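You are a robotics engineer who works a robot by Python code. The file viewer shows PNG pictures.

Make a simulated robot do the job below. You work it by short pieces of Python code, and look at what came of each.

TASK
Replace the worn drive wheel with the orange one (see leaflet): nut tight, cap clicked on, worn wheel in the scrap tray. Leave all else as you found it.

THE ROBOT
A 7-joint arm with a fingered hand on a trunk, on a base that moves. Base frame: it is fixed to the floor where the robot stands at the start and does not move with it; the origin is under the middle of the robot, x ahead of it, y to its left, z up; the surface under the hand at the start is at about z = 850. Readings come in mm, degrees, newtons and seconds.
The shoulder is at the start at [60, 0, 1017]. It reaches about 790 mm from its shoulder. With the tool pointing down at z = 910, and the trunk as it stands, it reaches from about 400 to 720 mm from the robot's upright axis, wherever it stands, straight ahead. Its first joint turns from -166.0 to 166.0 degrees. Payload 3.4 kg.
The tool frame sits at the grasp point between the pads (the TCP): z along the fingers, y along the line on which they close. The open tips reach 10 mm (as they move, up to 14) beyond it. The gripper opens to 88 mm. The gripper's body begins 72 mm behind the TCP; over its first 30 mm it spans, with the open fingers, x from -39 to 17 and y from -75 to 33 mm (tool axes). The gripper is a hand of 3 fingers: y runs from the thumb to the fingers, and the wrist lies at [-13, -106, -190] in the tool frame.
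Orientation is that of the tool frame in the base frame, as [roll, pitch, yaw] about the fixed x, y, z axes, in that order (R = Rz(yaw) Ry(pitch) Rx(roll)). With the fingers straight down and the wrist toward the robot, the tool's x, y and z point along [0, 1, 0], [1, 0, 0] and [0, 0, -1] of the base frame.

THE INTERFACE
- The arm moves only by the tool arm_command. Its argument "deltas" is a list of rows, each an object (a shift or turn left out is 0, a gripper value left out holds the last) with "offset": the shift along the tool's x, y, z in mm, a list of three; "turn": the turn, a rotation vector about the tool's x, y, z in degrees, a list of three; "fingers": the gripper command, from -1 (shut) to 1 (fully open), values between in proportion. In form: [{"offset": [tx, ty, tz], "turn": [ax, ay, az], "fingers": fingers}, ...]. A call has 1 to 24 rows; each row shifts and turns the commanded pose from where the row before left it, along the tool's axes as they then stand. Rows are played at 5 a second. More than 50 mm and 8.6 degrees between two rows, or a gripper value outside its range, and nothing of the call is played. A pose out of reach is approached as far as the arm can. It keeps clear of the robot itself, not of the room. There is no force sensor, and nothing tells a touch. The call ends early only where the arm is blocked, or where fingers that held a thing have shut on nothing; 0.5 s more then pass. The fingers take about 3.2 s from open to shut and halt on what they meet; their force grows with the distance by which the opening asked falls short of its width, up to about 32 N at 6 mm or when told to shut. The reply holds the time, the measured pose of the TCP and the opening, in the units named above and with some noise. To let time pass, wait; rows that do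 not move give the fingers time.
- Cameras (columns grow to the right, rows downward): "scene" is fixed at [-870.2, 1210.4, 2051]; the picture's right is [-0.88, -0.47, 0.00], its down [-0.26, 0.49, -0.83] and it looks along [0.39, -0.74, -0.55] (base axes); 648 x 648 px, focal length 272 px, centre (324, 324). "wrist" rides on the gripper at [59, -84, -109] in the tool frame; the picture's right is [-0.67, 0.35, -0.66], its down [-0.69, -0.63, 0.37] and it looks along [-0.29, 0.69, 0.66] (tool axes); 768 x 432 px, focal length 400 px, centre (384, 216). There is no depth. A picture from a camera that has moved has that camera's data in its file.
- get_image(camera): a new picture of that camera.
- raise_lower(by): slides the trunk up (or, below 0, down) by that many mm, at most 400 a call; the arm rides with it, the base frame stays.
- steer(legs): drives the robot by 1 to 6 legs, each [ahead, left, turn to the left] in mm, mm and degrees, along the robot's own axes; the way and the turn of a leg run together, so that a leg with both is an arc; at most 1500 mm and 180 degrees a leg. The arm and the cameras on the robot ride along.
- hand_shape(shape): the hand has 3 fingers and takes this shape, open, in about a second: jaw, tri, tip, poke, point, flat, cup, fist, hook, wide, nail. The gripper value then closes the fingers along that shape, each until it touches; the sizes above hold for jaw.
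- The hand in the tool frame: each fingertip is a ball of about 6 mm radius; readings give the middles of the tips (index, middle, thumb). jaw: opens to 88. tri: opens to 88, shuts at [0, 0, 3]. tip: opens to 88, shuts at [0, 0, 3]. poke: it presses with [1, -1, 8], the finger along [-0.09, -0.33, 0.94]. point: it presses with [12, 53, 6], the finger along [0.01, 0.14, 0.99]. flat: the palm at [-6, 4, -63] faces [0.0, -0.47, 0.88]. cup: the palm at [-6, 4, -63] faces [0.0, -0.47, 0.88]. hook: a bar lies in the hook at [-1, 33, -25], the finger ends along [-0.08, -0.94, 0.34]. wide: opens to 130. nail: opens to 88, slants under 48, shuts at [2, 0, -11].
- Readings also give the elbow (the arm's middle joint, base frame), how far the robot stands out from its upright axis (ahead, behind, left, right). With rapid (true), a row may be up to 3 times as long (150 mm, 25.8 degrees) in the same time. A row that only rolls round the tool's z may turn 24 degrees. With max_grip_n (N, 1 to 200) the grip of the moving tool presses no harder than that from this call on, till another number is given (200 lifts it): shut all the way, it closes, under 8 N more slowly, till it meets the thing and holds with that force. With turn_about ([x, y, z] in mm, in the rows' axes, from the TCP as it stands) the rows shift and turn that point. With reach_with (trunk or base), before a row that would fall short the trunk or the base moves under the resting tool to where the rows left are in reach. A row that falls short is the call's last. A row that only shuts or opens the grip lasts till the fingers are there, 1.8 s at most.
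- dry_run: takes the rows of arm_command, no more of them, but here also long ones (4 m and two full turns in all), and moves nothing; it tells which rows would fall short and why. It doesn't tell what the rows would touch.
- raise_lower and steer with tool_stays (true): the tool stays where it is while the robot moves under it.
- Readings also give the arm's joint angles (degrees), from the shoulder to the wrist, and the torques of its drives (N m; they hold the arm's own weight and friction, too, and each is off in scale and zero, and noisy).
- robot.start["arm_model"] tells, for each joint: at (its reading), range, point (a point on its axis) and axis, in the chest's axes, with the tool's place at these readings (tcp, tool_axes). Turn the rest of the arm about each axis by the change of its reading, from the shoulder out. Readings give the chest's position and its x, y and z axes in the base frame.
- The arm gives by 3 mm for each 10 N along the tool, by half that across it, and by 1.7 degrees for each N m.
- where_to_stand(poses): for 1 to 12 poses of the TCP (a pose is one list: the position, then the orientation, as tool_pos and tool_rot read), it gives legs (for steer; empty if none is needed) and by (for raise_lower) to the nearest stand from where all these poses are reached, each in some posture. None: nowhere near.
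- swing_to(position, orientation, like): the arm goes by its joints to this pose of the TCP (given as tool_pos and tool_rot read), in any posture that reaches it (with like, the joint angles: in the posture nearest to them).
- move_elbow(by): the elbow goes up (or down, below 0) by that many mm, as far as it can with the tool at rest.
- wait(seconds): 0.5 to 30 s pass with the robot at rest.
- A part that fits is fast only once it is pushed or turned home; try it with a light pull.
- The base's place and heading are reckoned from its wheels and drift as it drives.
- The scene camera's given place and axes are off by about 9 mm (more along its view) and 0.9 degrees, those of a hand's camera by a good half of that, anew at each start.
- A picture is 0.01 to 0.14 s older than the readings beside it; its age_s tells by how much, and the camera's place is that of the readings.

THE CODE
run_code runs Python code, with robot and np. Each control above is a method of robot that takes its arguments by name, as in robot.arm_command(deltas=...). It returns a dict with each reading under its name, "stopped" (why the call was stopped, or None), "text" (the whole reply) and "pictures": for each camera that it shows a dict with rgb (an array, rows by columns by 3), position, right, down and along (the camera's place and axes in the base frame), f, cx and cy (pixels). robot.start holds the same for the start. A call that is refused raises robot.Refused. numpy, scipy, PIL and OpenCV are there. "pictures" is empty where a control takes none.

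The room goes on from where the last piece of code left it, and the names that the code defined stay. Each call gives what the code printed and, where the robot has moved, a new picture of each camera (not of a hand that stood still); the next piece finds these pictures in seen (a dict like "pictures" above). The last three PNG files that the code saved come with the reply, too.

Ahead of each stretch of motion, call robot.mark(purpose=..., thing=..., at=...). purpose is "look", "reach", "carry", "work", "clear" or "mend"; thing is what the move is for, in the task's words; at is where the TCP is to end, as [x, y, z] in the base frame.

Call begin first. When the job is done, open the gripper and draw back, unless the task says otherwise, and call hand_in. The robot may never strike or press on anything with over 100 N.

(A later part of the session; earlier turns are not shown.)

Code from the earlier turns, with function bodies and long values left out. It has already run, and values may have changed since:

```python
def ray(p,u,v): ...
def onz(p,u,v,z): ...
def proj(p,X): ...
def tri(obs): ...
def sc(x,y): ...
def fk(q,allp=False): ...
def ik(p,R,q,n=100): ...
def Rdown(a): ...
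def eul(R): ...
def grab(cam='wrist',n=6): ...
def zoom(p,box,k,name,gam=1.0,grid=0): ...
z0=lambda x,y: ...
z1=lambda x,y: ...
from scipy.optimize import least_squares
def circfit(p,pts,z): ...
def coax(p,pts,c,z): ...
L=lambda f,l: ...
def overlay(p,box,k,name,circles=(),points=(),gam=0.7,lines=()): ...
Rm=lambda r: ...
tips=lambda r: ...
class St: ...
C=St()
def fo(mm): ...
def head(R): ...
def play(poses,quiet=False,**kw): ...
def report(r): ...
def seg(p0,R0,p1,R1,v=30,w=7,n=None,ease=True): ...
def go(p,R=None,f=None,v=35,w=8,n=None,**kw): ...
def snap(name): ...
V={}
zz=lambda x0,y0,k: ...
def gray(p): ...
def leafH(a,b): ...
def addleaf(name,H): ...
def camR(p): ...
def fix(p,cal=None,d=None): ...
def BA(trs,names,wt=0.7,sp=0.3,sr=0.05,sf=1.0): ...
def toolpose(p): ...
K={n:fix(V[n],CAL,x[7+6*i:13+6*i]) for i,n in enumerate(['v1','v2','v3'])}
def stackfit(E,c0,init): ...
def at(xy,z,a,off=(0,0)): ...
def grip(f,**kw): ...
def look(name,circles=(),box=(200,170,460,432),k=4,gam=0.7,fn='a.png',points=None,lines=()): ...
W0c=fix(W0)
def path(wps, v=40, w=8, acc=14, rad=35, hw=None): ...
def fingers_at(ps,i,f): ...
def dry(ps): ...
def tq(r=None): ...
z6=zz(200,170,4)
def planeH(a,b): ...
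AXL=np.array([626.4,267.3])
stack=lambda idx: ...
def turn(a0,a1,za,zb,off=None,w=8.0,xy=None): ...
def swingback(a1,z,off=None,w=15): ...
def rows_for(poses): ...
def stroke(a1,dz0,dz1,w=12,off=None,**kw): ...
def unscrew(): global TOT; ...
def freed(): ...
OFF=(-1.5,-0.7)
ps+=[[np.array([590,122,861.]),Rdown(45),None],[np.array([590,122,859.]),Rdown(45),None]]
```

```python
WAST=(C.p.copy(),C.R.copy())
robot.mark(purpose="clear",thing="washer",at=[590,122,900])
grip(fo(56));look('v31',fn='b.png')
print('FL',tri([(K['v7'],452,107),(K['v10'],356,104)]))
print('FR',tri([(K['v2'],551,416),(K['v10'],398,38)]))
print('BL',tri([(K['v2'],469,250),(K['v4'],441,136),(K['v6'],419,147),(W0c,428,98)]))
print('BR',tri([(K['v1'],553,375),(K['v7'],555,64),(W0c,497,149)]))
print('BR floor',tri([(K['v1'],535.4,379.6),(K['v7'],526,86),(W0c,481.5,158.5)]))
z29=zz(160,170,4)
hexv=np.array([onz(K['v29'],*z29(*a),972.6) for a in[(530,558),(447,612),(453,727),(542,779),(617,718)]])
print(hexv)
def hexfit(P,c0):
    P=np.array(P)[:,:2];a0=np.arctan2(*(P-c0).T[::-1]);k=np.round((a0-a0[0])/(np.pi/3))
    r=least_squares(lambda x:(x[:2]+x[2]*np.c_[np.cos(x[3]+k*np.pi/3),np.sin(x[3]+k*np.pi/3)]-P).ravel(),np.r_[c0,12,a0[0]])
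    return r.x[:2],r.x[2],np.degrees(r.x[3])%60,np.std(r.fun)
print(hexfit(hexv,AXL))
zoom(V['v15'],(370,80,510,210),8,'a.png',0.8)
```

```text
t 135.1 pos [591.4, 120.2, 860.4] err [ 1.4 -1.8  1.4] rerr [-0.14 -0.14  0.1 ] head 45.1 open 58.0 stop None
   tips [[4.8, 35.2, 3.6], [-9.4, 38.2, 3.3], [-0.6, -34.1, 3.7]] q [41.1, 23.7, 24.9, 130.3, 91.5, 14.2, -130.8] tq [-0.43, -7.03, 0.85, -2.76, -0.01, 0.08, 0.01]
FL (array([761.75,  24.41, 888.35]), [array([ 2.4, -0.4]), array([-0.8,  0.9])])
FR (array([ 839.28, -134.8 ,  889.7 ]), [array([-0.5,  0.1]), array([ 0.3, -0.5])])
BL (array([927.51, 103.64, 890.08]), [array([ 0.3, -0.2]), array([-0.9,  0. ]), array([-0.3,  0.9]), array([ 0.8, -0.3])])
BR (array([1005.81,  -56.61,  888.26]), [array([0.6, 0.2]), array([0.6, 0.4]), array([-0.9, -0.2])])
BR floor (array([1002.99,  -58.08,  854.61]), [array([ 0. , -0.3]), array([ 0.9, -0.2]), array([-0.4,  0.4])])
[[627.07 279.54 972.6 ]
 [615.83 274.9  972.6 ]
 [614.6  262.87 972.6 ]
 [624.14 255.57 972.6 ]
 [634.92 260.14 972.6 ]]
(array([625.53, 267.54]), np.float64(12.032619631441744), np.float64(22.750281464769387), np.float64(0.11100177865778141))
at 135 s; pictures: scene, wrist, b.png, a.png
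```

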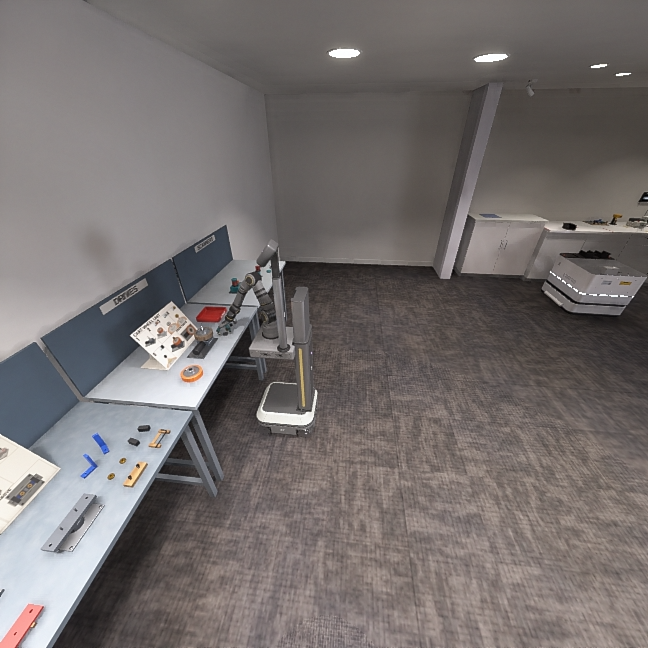

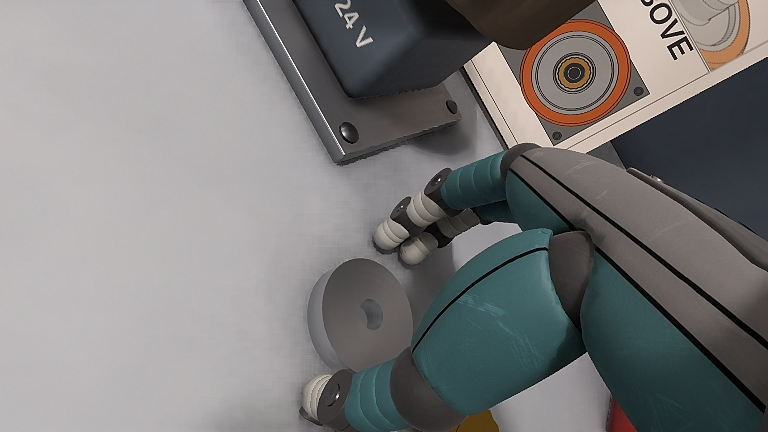

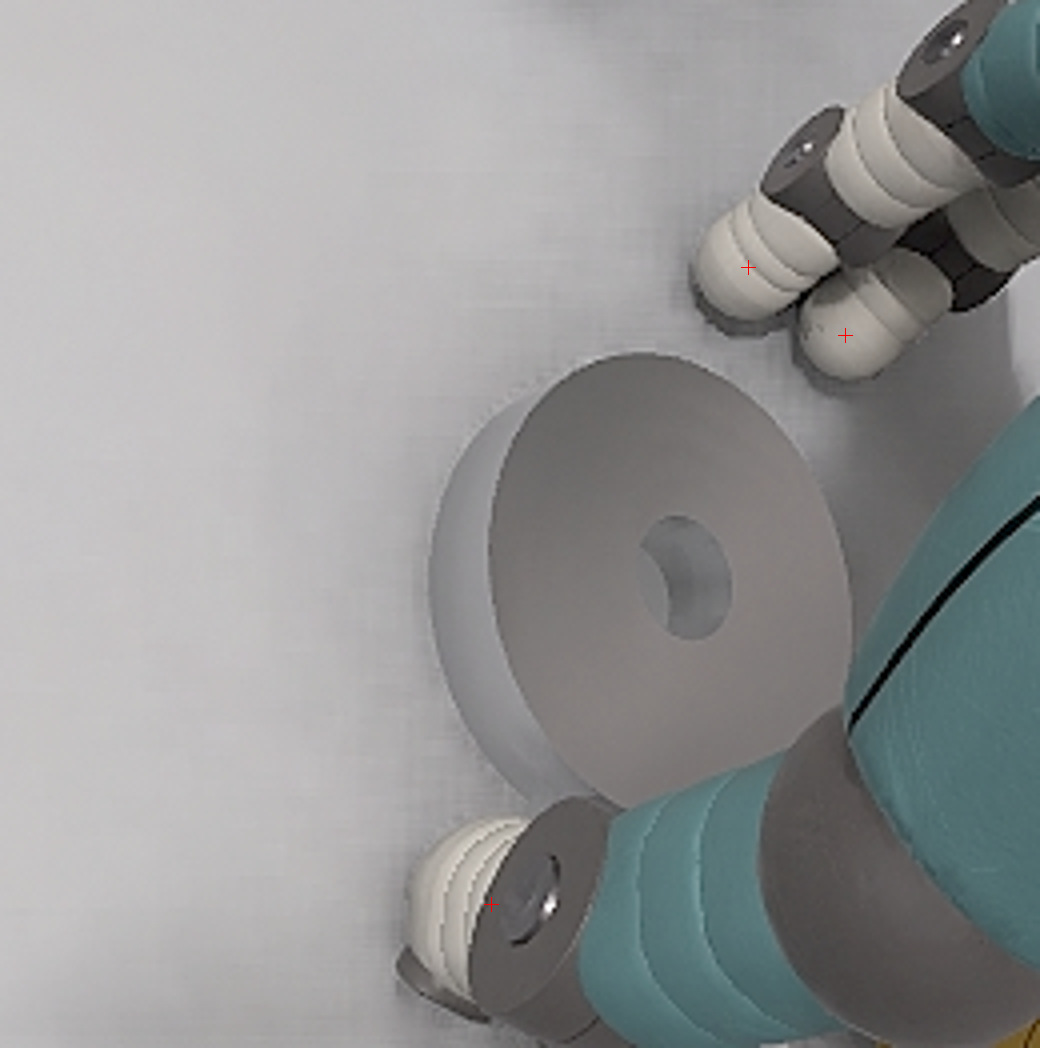

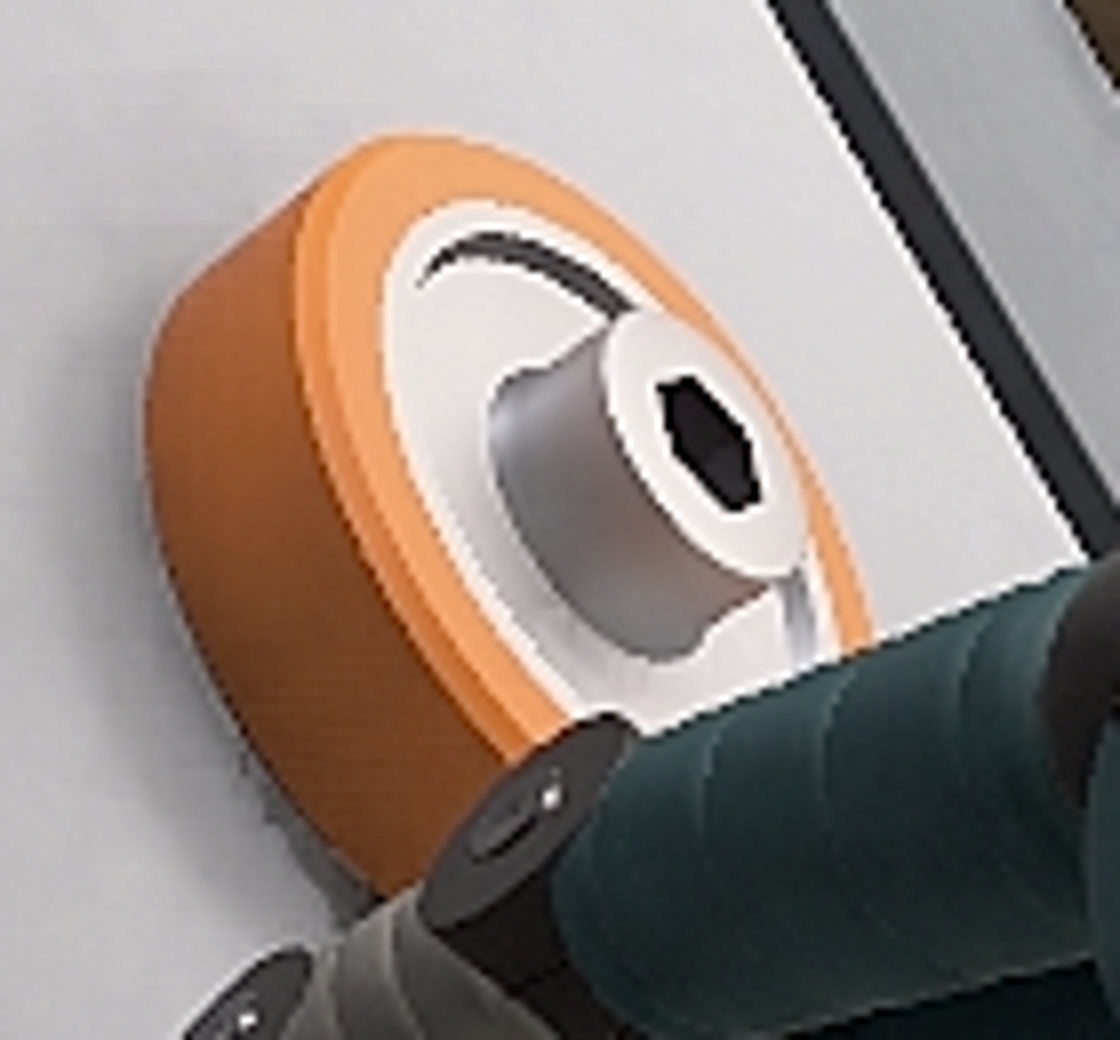

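```python
robot.mark(purpose="reach",thing="worn wheel",at=[626,267,964])
OFF=(-1.5,-1.0)
ps=path([([588,120,960],42),([600,170,1040],35),(at(AXL,1040,30,OFF),30),(at(AXL,964.5,30,OFF),30)],rad=40)
ps[3][2]=fo(62)
dry(ps+[[np.array(p,float),Rdown(a),None] for p,a in[([626,267,1065],30),([740,60,1050],10),([878,-18,970],0),([878,-18,895],0)]])
play(ps)
look('v32',stack([0,2,8]),fn='a.png')
```

```text
every row is in reach
fingertips at the last pose, as now bent (base frame): [[914.0, -14.0, 892.0], [917.0, -28.0, 892.0], [845.0, -19.0, 892.0]]
t 138.1 pos [627.6, 268.5, 965.4] err [ 1.08 -0.6   0.9 ] rerr [ 0.06 -0.31 -0.1 ] head 29.9 open 61.9 stop None
   tips [[5.1, 36.5, 4.8], [-8.7, 37.2, 2.5], [0.2, -37.5, 1.6]] q [7.5, 17.6, 18.2, 110.8, -22.2, 16.1, 20.2] tq [-0.52, -7.02, 0.47, -3.07, -0.01, 0.06, 0.02]
at 138 s; pictures: scene, wrist, a.png
```

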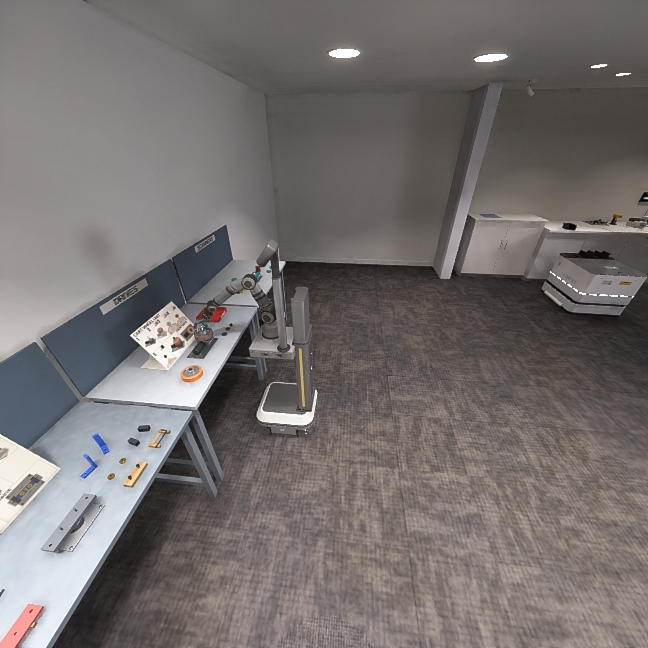

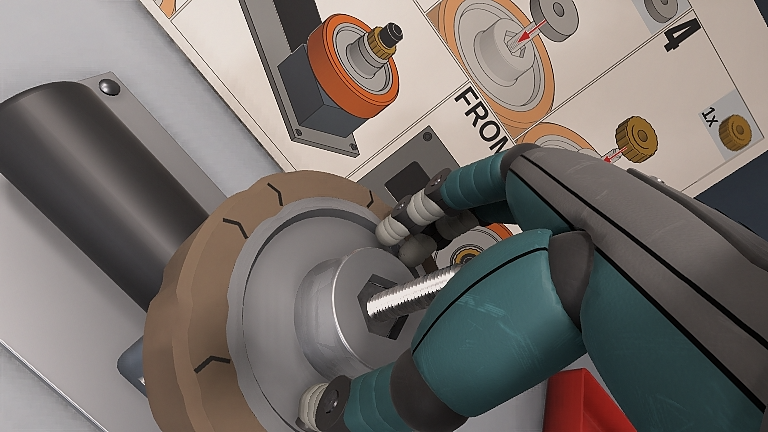

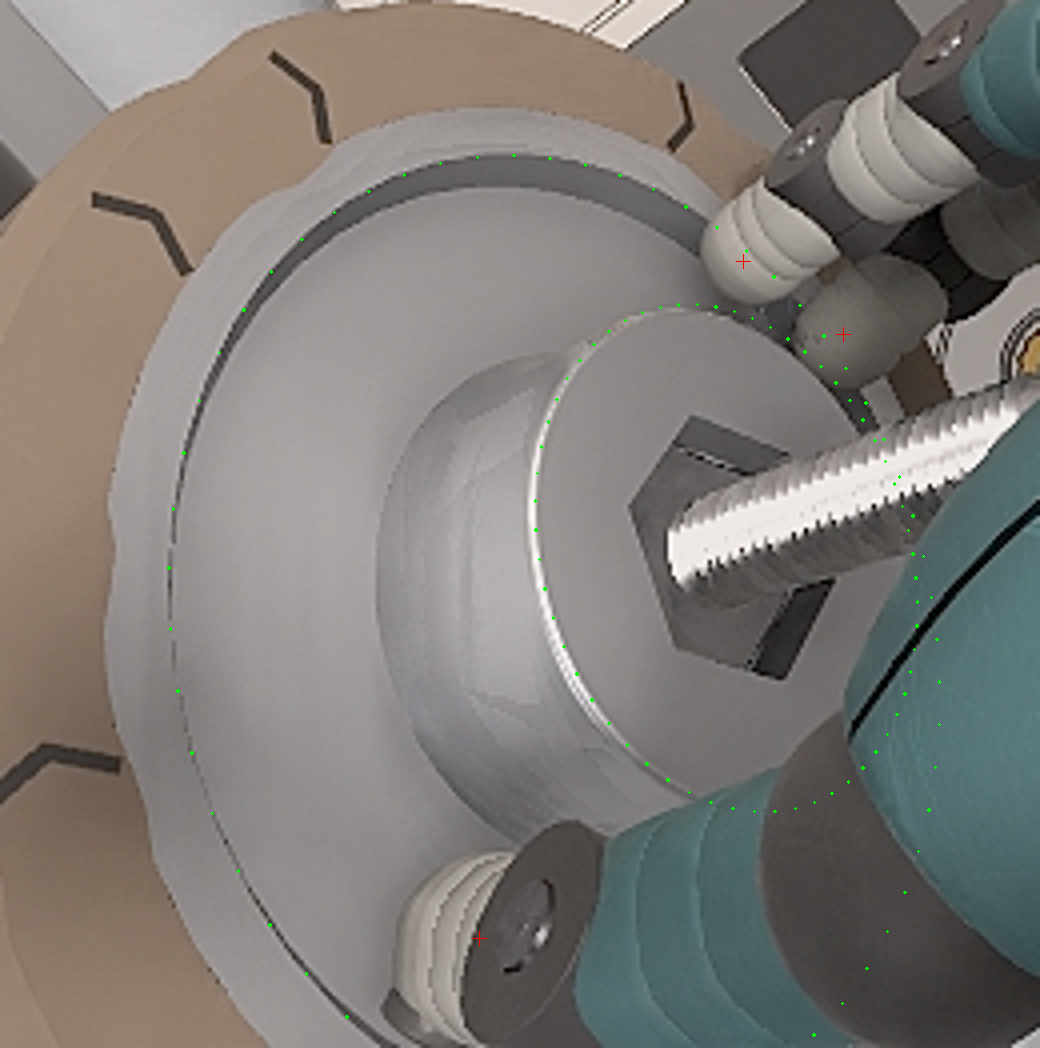

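```python
play([[C.p+[0,0,1.5],C.R,None],[C.p+[0,0,1.5],C.R,-1]],max_grip_n=18);look('v33',stack([0,2,8]),fn='b.png')
WHG=(C.p.copy(),C.R.copy())
robot.mark(purpose="carry",thing="worn wheel",at=[878,-18,898])
go(C.p+[0,0,30],v=8)
look('v34',stack([8]),fn='a.png',box=(120,150,460,432),k=3)
```

```text
t 140.5 pos [626.9, 269.2, 965.0] err [ 0.38  0.1  -1.  ] rerr [ 0.01 -0.22 -0.1 ] head 29.9 open 35.6 stop None
   tips [[5.4, 23.8, 4.5], [-9.9, 22.9, 2.9], [-0.4, -27.0, 2.9]] q [7.6, 17.5, 18.4, 110.8, -21.9, 16.3, 19.9] tq [0.1, -7.14, 0.52, -3.92, 0.02, 0.14, -0.08]
t 142.1 pos [627.9, 267.8, 994.5] err [ 1.38 -1.3  -1.5 ] rerr [-0.17 -0.1  -0.1 ] head 29.9 open 33.4 stop None
   tips [[5.2, 23.1, 2.4], [-9.9, 22.9, 2.9], [-0.4, -27.0, 2.9]] q [10.9, 14.5, 21.9, 108.6, -17.2, 21.6, 15.2] tq [-0.13, -12.0, 1.17, -8.14, 0.03, -1.21, 0.08]
at 142 s; pictures: scene, wrist, b.png, a.png
```

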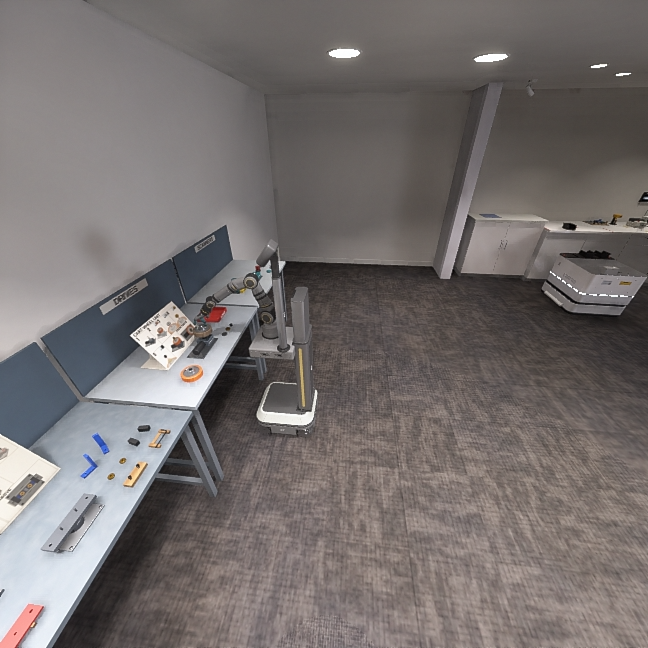

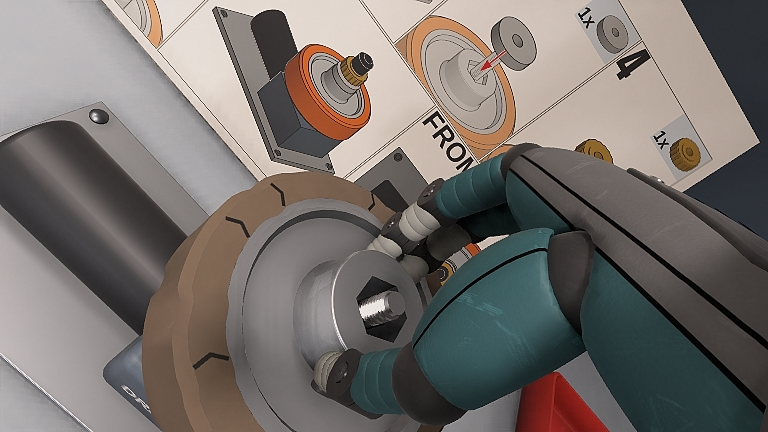

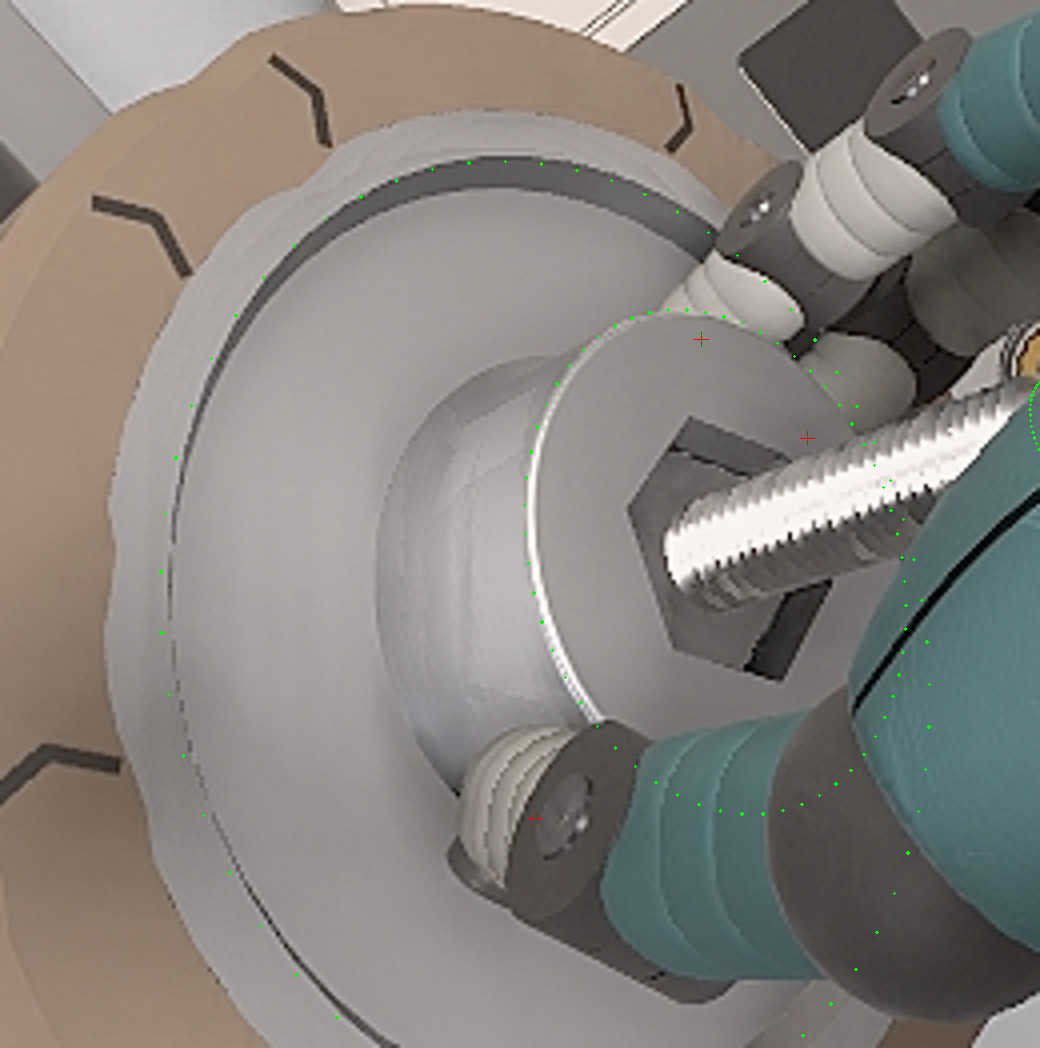

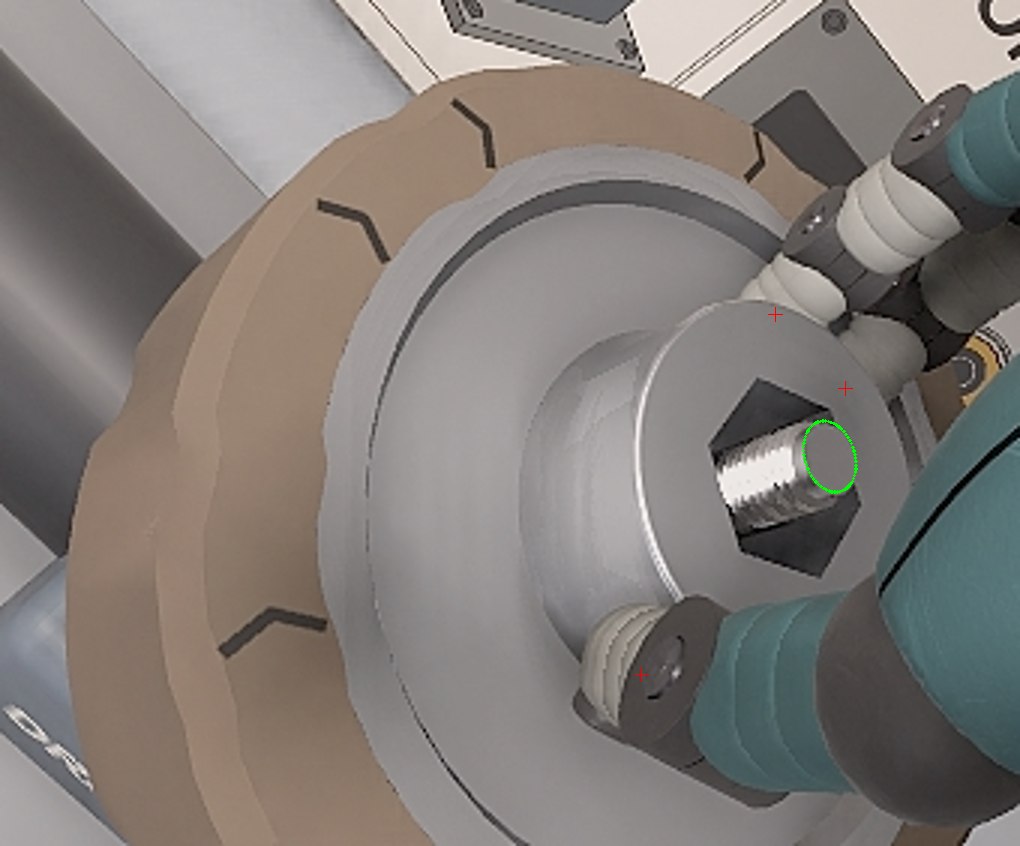

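```python
go([C.p[0],C.p[1],1078],v=16)
look('v35',stack([8]),fn='a.png',box=(120,150,460,432),k=3)
z15=zz(370,80,8)
k=K['v15']
tyre=L(z15,[(297,240),(297,340),(330,480),(400,620),(500,750),(370,138)]);tyb=L(z15,[(143,400),(152,520),(200,660),(270,790),(370,890)])
hubt=L(z15,[(605,370),(612,325),(650,308),(720,350),(790,450),(808,530),(775,578),(700,545),(640,460)])
for zt in (900,905,910):
    c,res=circfit(k,hubt,zt);print(zt,c,coax(k,tyre,c[:2],890)[0],coax(k,tyb,c[:2],855)[0],hexfit([onz(k,*z15(*a),zt) for a in[(655,383),(695,372),(750,432),(763,502),(728,514),(670,452)]],c[:2]))
```

```text
t 144.3 pos [627.4, 269.0, 1077.0] err [ 0.88 -0.1  -1.  ] rerr [-0.  0.  0.] head 30.0 open 33.3 stop None
   tips [[5.2, 23.1, 2.4], [-9.9, 22.9, 2.9], [-1.2, -27.2, 2.5]] q [14.2, 8.6, 25.1, 100.1, -8.6, 35.3, 7.4] tq [0.27, -11.12, 0.65, -8.74, 0.07, -1.14, 0.03]
900 [437.98 538.75  21.69] [880.82  63.14] [847.11  60.38] (array([437.97, 538.98]), np.float64(12.197282688539039), np.float64(50.270387055877876), np.float64(0.24213958638352395))
905 [442.87 529.72  21.16] [886.28  61.6 ] [853.4   58.91] (array([442.86, 529.95]), np.float64(11.90054731133027), np.float64(50.27038686369815), np.float64(0.23624881448375168))
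910 [447.75 520.69  20.64] [891.75  60.07] [859.68  57.44] (array([447.74, 520.91]), np.float64(11.603811714603582), np.float64(50.27038705088097), np.float64(0.2303580425839677))
at 144 s; pictures: scene, wrist, a.png
```

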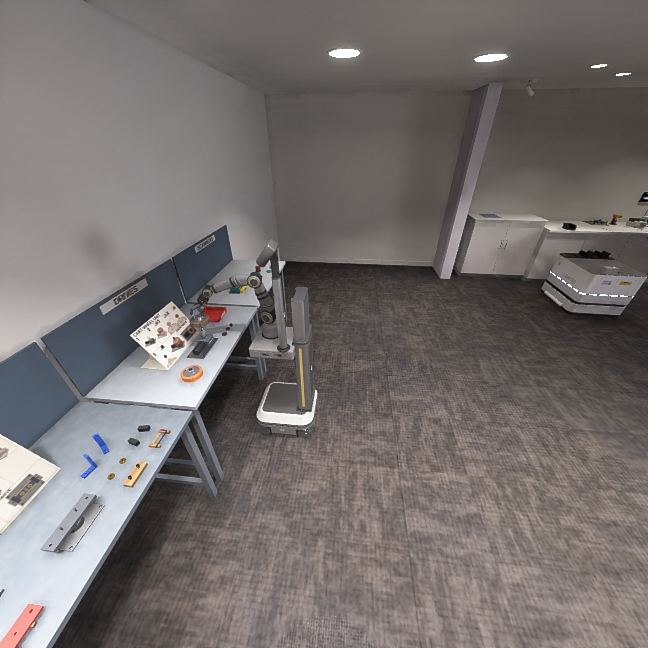

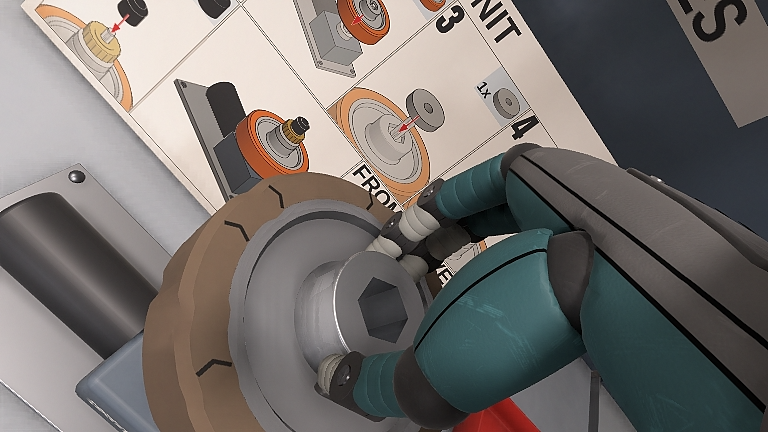

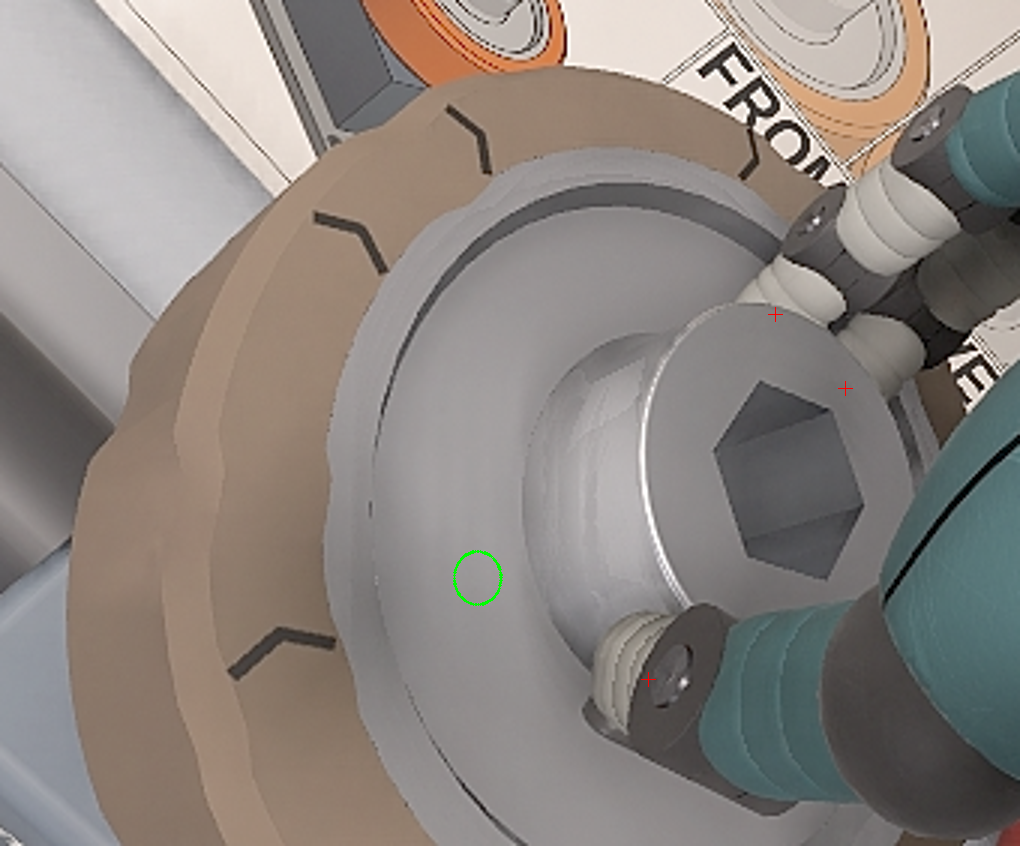

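```python
ps=path([([690,110,1070],15),([878,-18,1000],0),([878,-18,904],0)],rad=45,acc=10,v=35)
play(ps);t0=tq();look('v36',fn='a.png',box=(0,0,768,432),k=1.5)
for z in (898,895.5):
    go([878,-18,z],v=4)
    if tq()[1]-t0[1]>2: break
```

```text
t 149.3 pos [879.7, -19.7, 903.5] err [ 1.7 -1.7 -0.5] rerr [ 0.1 -0.  -0.1] head -0.1 open 32.7 stop None
   tips [[6.1, 21.6, 4.1], [-8.5, 23.1, 3.0], [0.4, -27.6, 3.4]] q [30.7, 63.1, 8.8, 46.9, -7.2, 33.4, -1.7] tq [0.04, -19.6, 0.79, -7.98, 0.12, -1.28, 0.11]
t 150.2 pos [879.5, -18.7, 900.0] err [ 1.5 -0.7  2. ] rerr [-0.  -0.1 -0.1] head -0.1 open 32.8 stop None
   tips [[6.1, 21.6, 4.1], [-8.6, 21.6, 2.7], [0.4, -27.6, 3.4]] q [30.7, 63.5, 8.8, 46.8, -7.2, 33.1, -1.7] tq [-0.25, -15.71, 0.55, -6.63, 0.07, -0.79, 0.04]
at 150 s; pictures: scene, wrist, a.png
```

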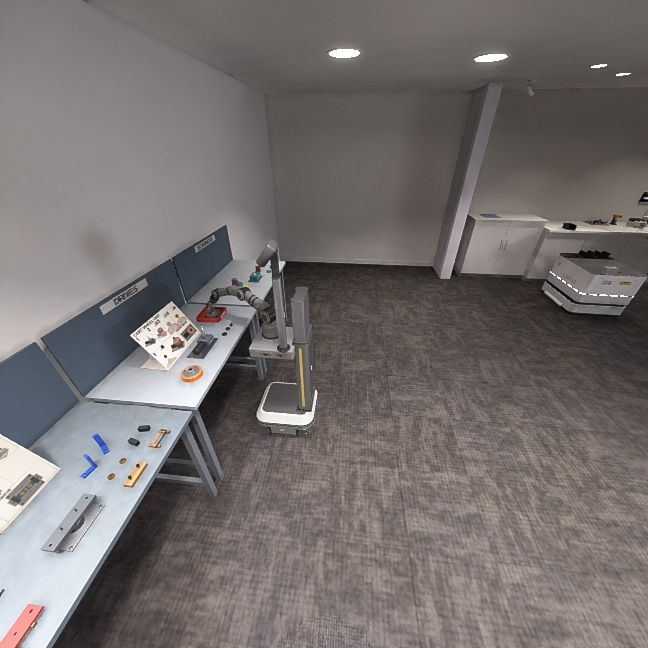

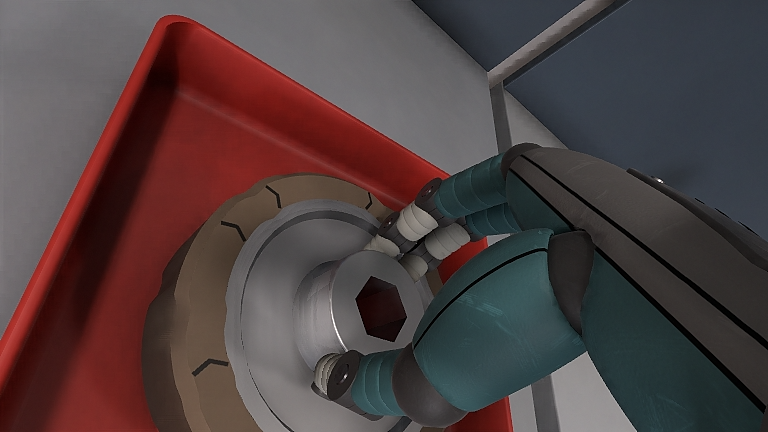

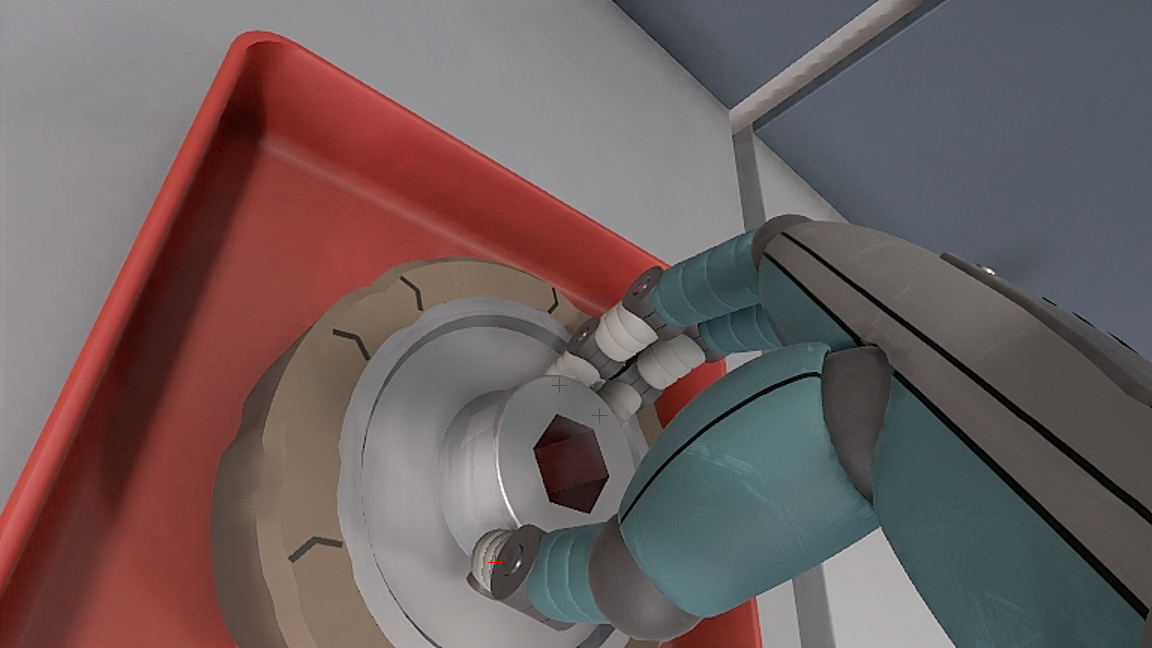

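```python
robot.mark(purpose="clear",thing="worn wheel",at=[878,-18,960])
play([[C.p+[0,0,.7],C.R,fo(64)],[C.p+[0,0,1.4],C.R,None],[C.p+[0,0,2],C.R,None],[C.p+[0,0,2.5],C.R,None],[C.p+[0,0,3],C.R,None]])
look('v37',fn='b.png')
assert C.last['opening']>52
robot.mark(purpose="reach",thing="orange wheel",at=[440,535,896])
ps=path([([870,-12,990],2),([690,130,1065],25),([600,285,1065],42)],rad=50)
play(ps)
look('v38',stack([8]),fn='a.png',box=(180,200,420,432),k=5)
```

```text
t 152.8 pos [878.3, -18.4, 902.0] err [ 0.3 -0.4  1. ] rerr [-0.  -0.1 -0.1] head -0.1 open 63.8 stop None
   tips [[4.9, 38.2, 2.6], [-9.0, 37.8, 3.5], [0.2, -37.7, 3.3]] q [30.7, 63.3, 8.8, 46.9, -7.2, 33.2, -1.7] tq [0.02, -14.67, 0.75, -5.52, 0.07, -0.37, 0.03]
t 157.5 pos [601.1, 284.1, 1065.0] err [ 1.1 -0.9  0. ] rerr [-0.29 -0.13 -0.2 ] head 41.8 open 63.5 stop None
   tips [[4.9, 38.2, 2.6], [-9.0, 37.8, 3.5], [0.2, -37.7, 3.3]] q [21.5, 7.7, 33.6, 104.1, 1.3, 32.8, -9.6] tq [0.22, -6.46, 0.39, -5.12, 0.07, -0.53, -0.03]
at 158 s; pictures: scene, wrist, b.png, a.png
```

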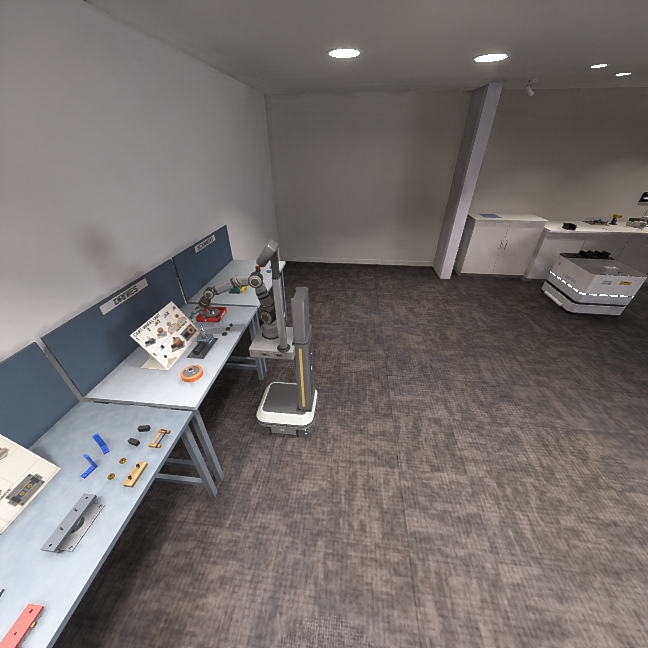

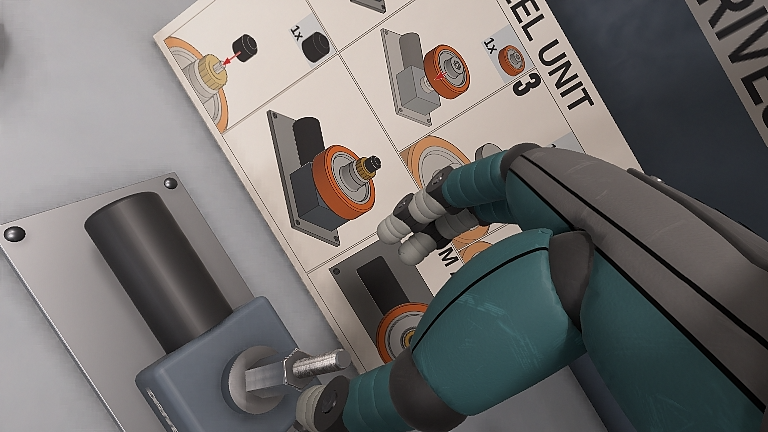

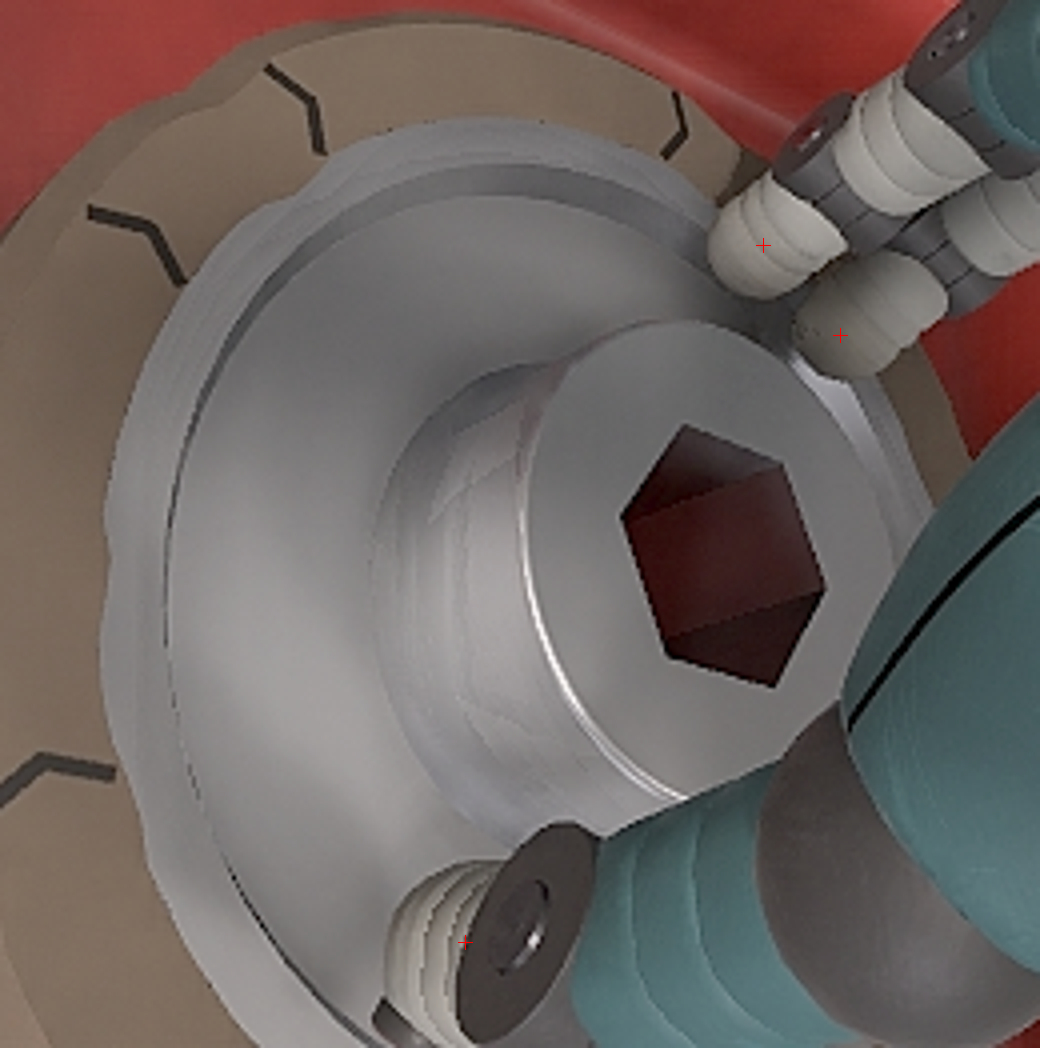

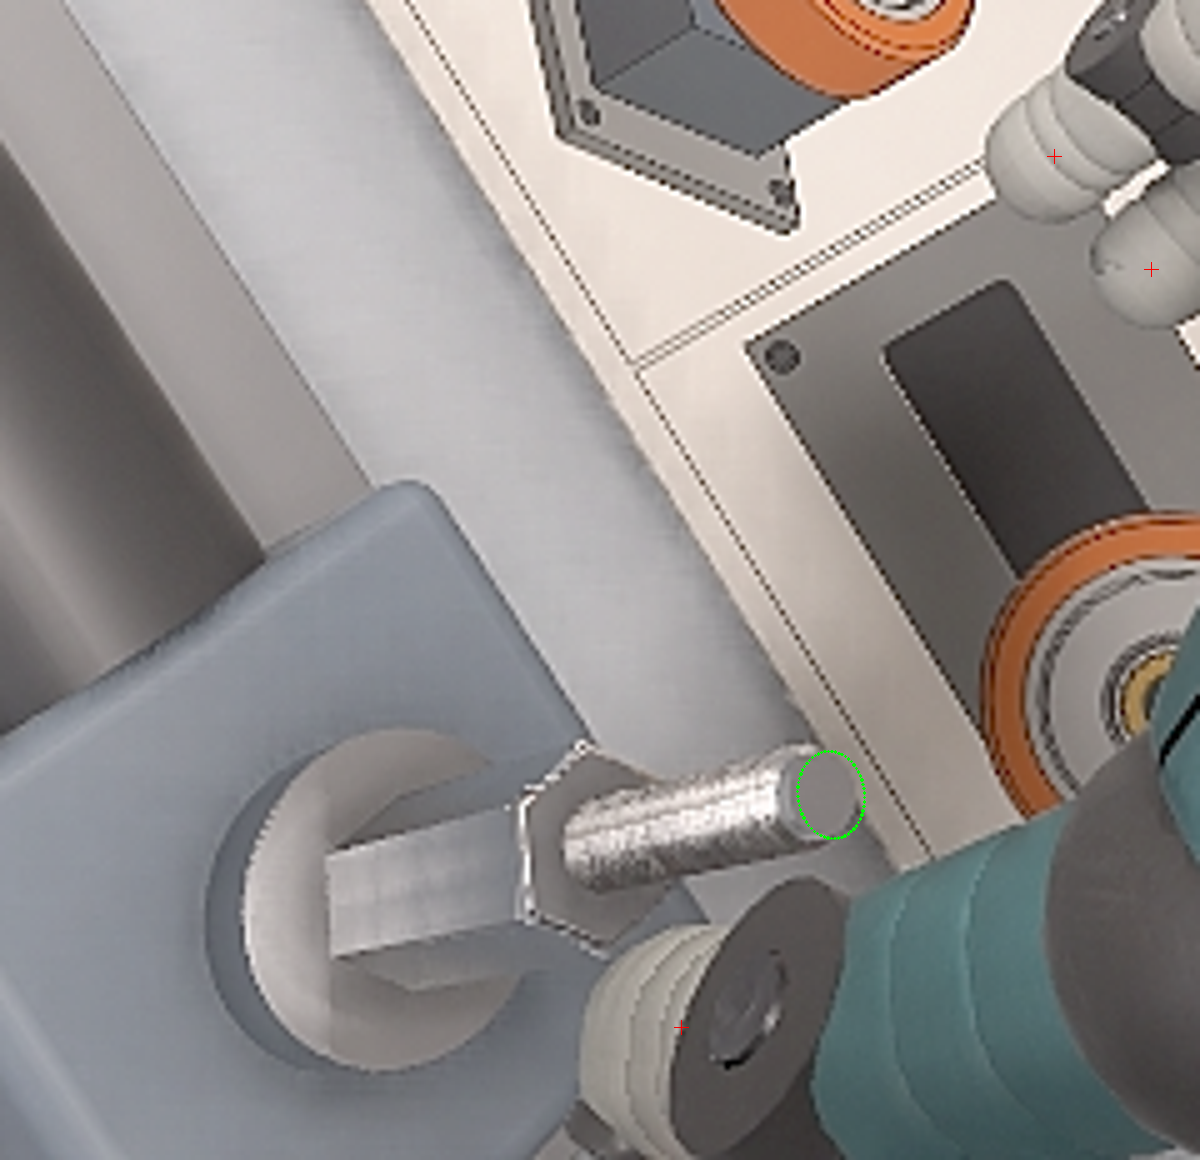

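```python
z38=zz(180,200,5);k=K['v38']
print(hexfit([onz(k,*z38(*a),968.5) for a in[(582,742),(521,797),(524,916),(607,955)]],AXL))
print(coax(k,L(z38,[(243,910),(275,795),(400,727),(290,1030),(385,1072),(480,1035)]),AXL,920))
print(hexfit([onz(k,*z38(*a),921) for a in[(327,856),(331,958),(413,991),(402,795)]],AXL))
ORG=np.array([440,535.])
ps=path([([520,410,1055],50),(at(ORG,990,57.5,OFF),57.5),(at(ORG,935,57.5,OFF),57.5)],rad=50)
dry(ps);play(ps)
look('v39',[(*ORG,902,22),(*ORG,885,44)],fn='a.png',box=(120,150,460,432),k=4)
```

```text
(array([624.67, 268.01]), np.float64(11.083321681884076), np.float64(22.608229679710192), np.float64(0.4540697596277277))
(array([917.31,  20.5 ]), array([-0.1,  0.9,  0.5, -0.6, -0.5, -0.3]))
(array([625.38, 267.78]), np.float64(11.718492133205473), np.float64(22.573831141231494), np.float64(0.12595945100489508))
every row is in reach
fingertips at the last pose, as now bent (base frame): [[457.0, 571.0, 931.0], [469.0, 563.0, 931.0], [420.0, 504.0, 931.0]]
t 160.6 pos [441.0, 536.5, 933.2] err [ 1.73 -0.15 -1.8 ] rerr [-0.25 -0.2  -0.2 ] head 57.3 open 63.5 stop None
   tips [[4.9, 38.2, 2.6], [-9.0, 37.8, 3.5], [0.2, -37.7, 3.3]] q [-29.3, 39.4, 22.3, 85.3, -46.0, 26.5, 43.9] tq [-0.29, -11.42, 1.28, -4.58, -0.18, -0.43, 0.07]
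at 161 s; pictures: scene, wrist, a.png
```

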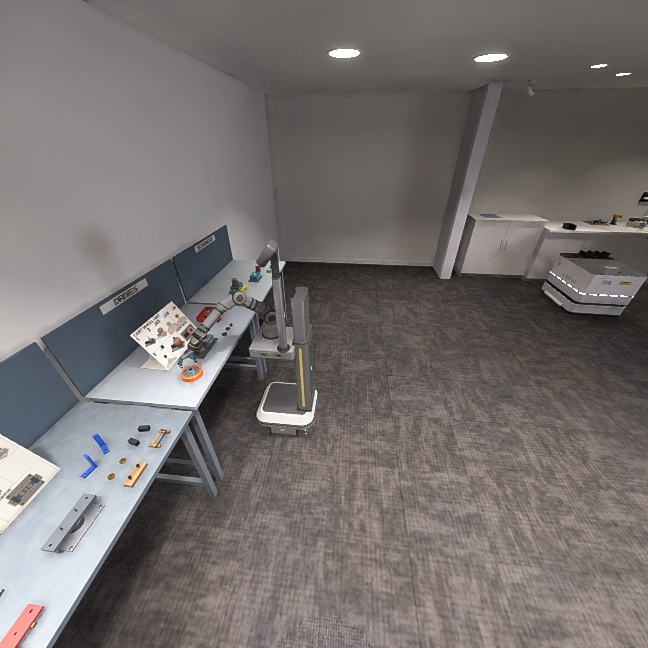

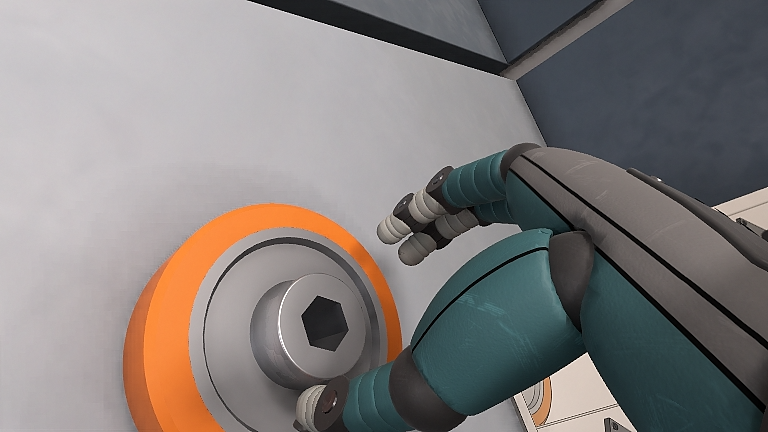

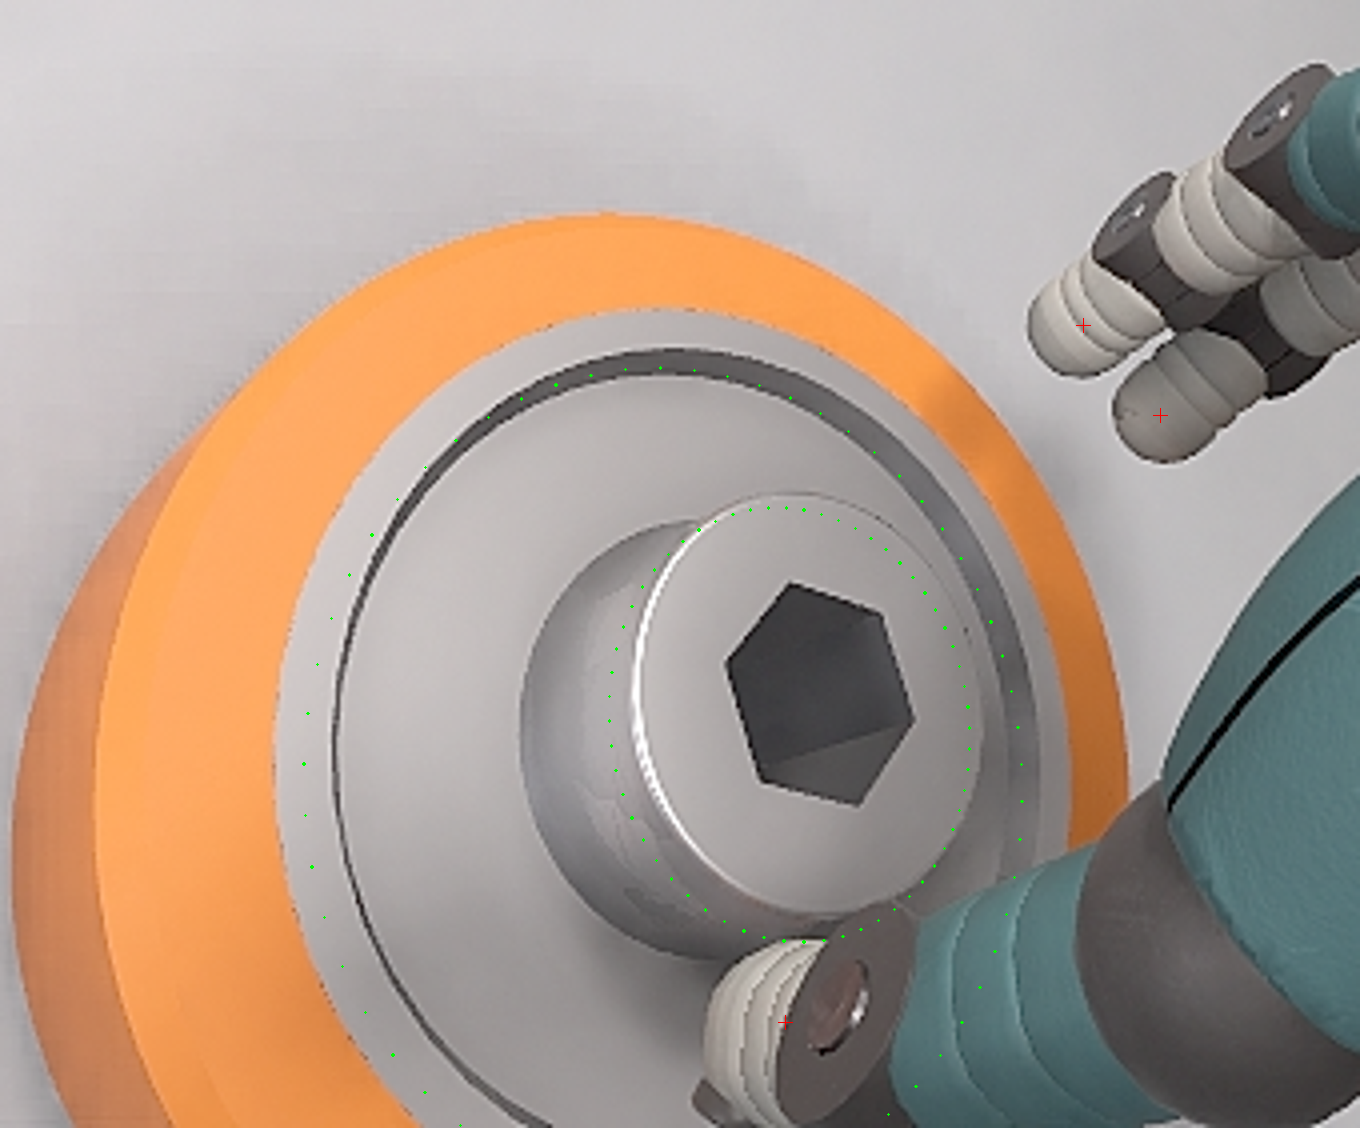

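```python
z39=zz(120,150,4);k=K['v39']
def knownR(p,pts,R,z0):
    r=least_squares(lambda z:circfit(p,pts,z[0])[0][2]-R,[z0],diff_step=1e-4);z=r.x[0];c,res=circfit(p,pts,z);return np.r_[c[:2],z],np.std(res)
rimp=L(z39,[(670,348),(540,382),(420,480),(355,610),(333,750),(352,900),(420,1030),(510,1118),(800,375),(920,455),(1010,610),(1040,790)])
c,e=knownR(k,rimp,44.05,885);print(c,e)
hp=[(791,581),(725,661),(759,783),(860,807),(916,719),(883,613)]
print(hexfit([onz(k,*z39(*a),c[2]+17.9) for a in hp],c[:2]))
# same measures on the worn wheel when on the shaft
k=K['v32'];c2,e=knownR(k,L(z6,[(505,154),(380,185),(270,275),(200,400),(170,570),(192,760),(270,925),(620,174),(700,215)]),44.05,955);print(c2,e)
print(hexfit([onz(k,*z6(*a),c2[2]+17.9) for a in[(692,414),(629,507),(674,648),(782,680),(835,580),(790,453)]],AXL))
```

```text
[441.49 537.   887.17] 0.24776781245530846
(array([440.47, 536.6 ]), np.float64(11.97598125234633), np.float64(50.37477366452221), np.float64(0.08453014400247104))
[626.17 267.31 955.34] 0.07370277311900889
(array([624.67, 267.67]), np.float64(11.85394264444712), np.float64(23.223137816510047), np.float64(0.0543532395218569))
at 161 s; pictures: none, as the robot has not moved
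```

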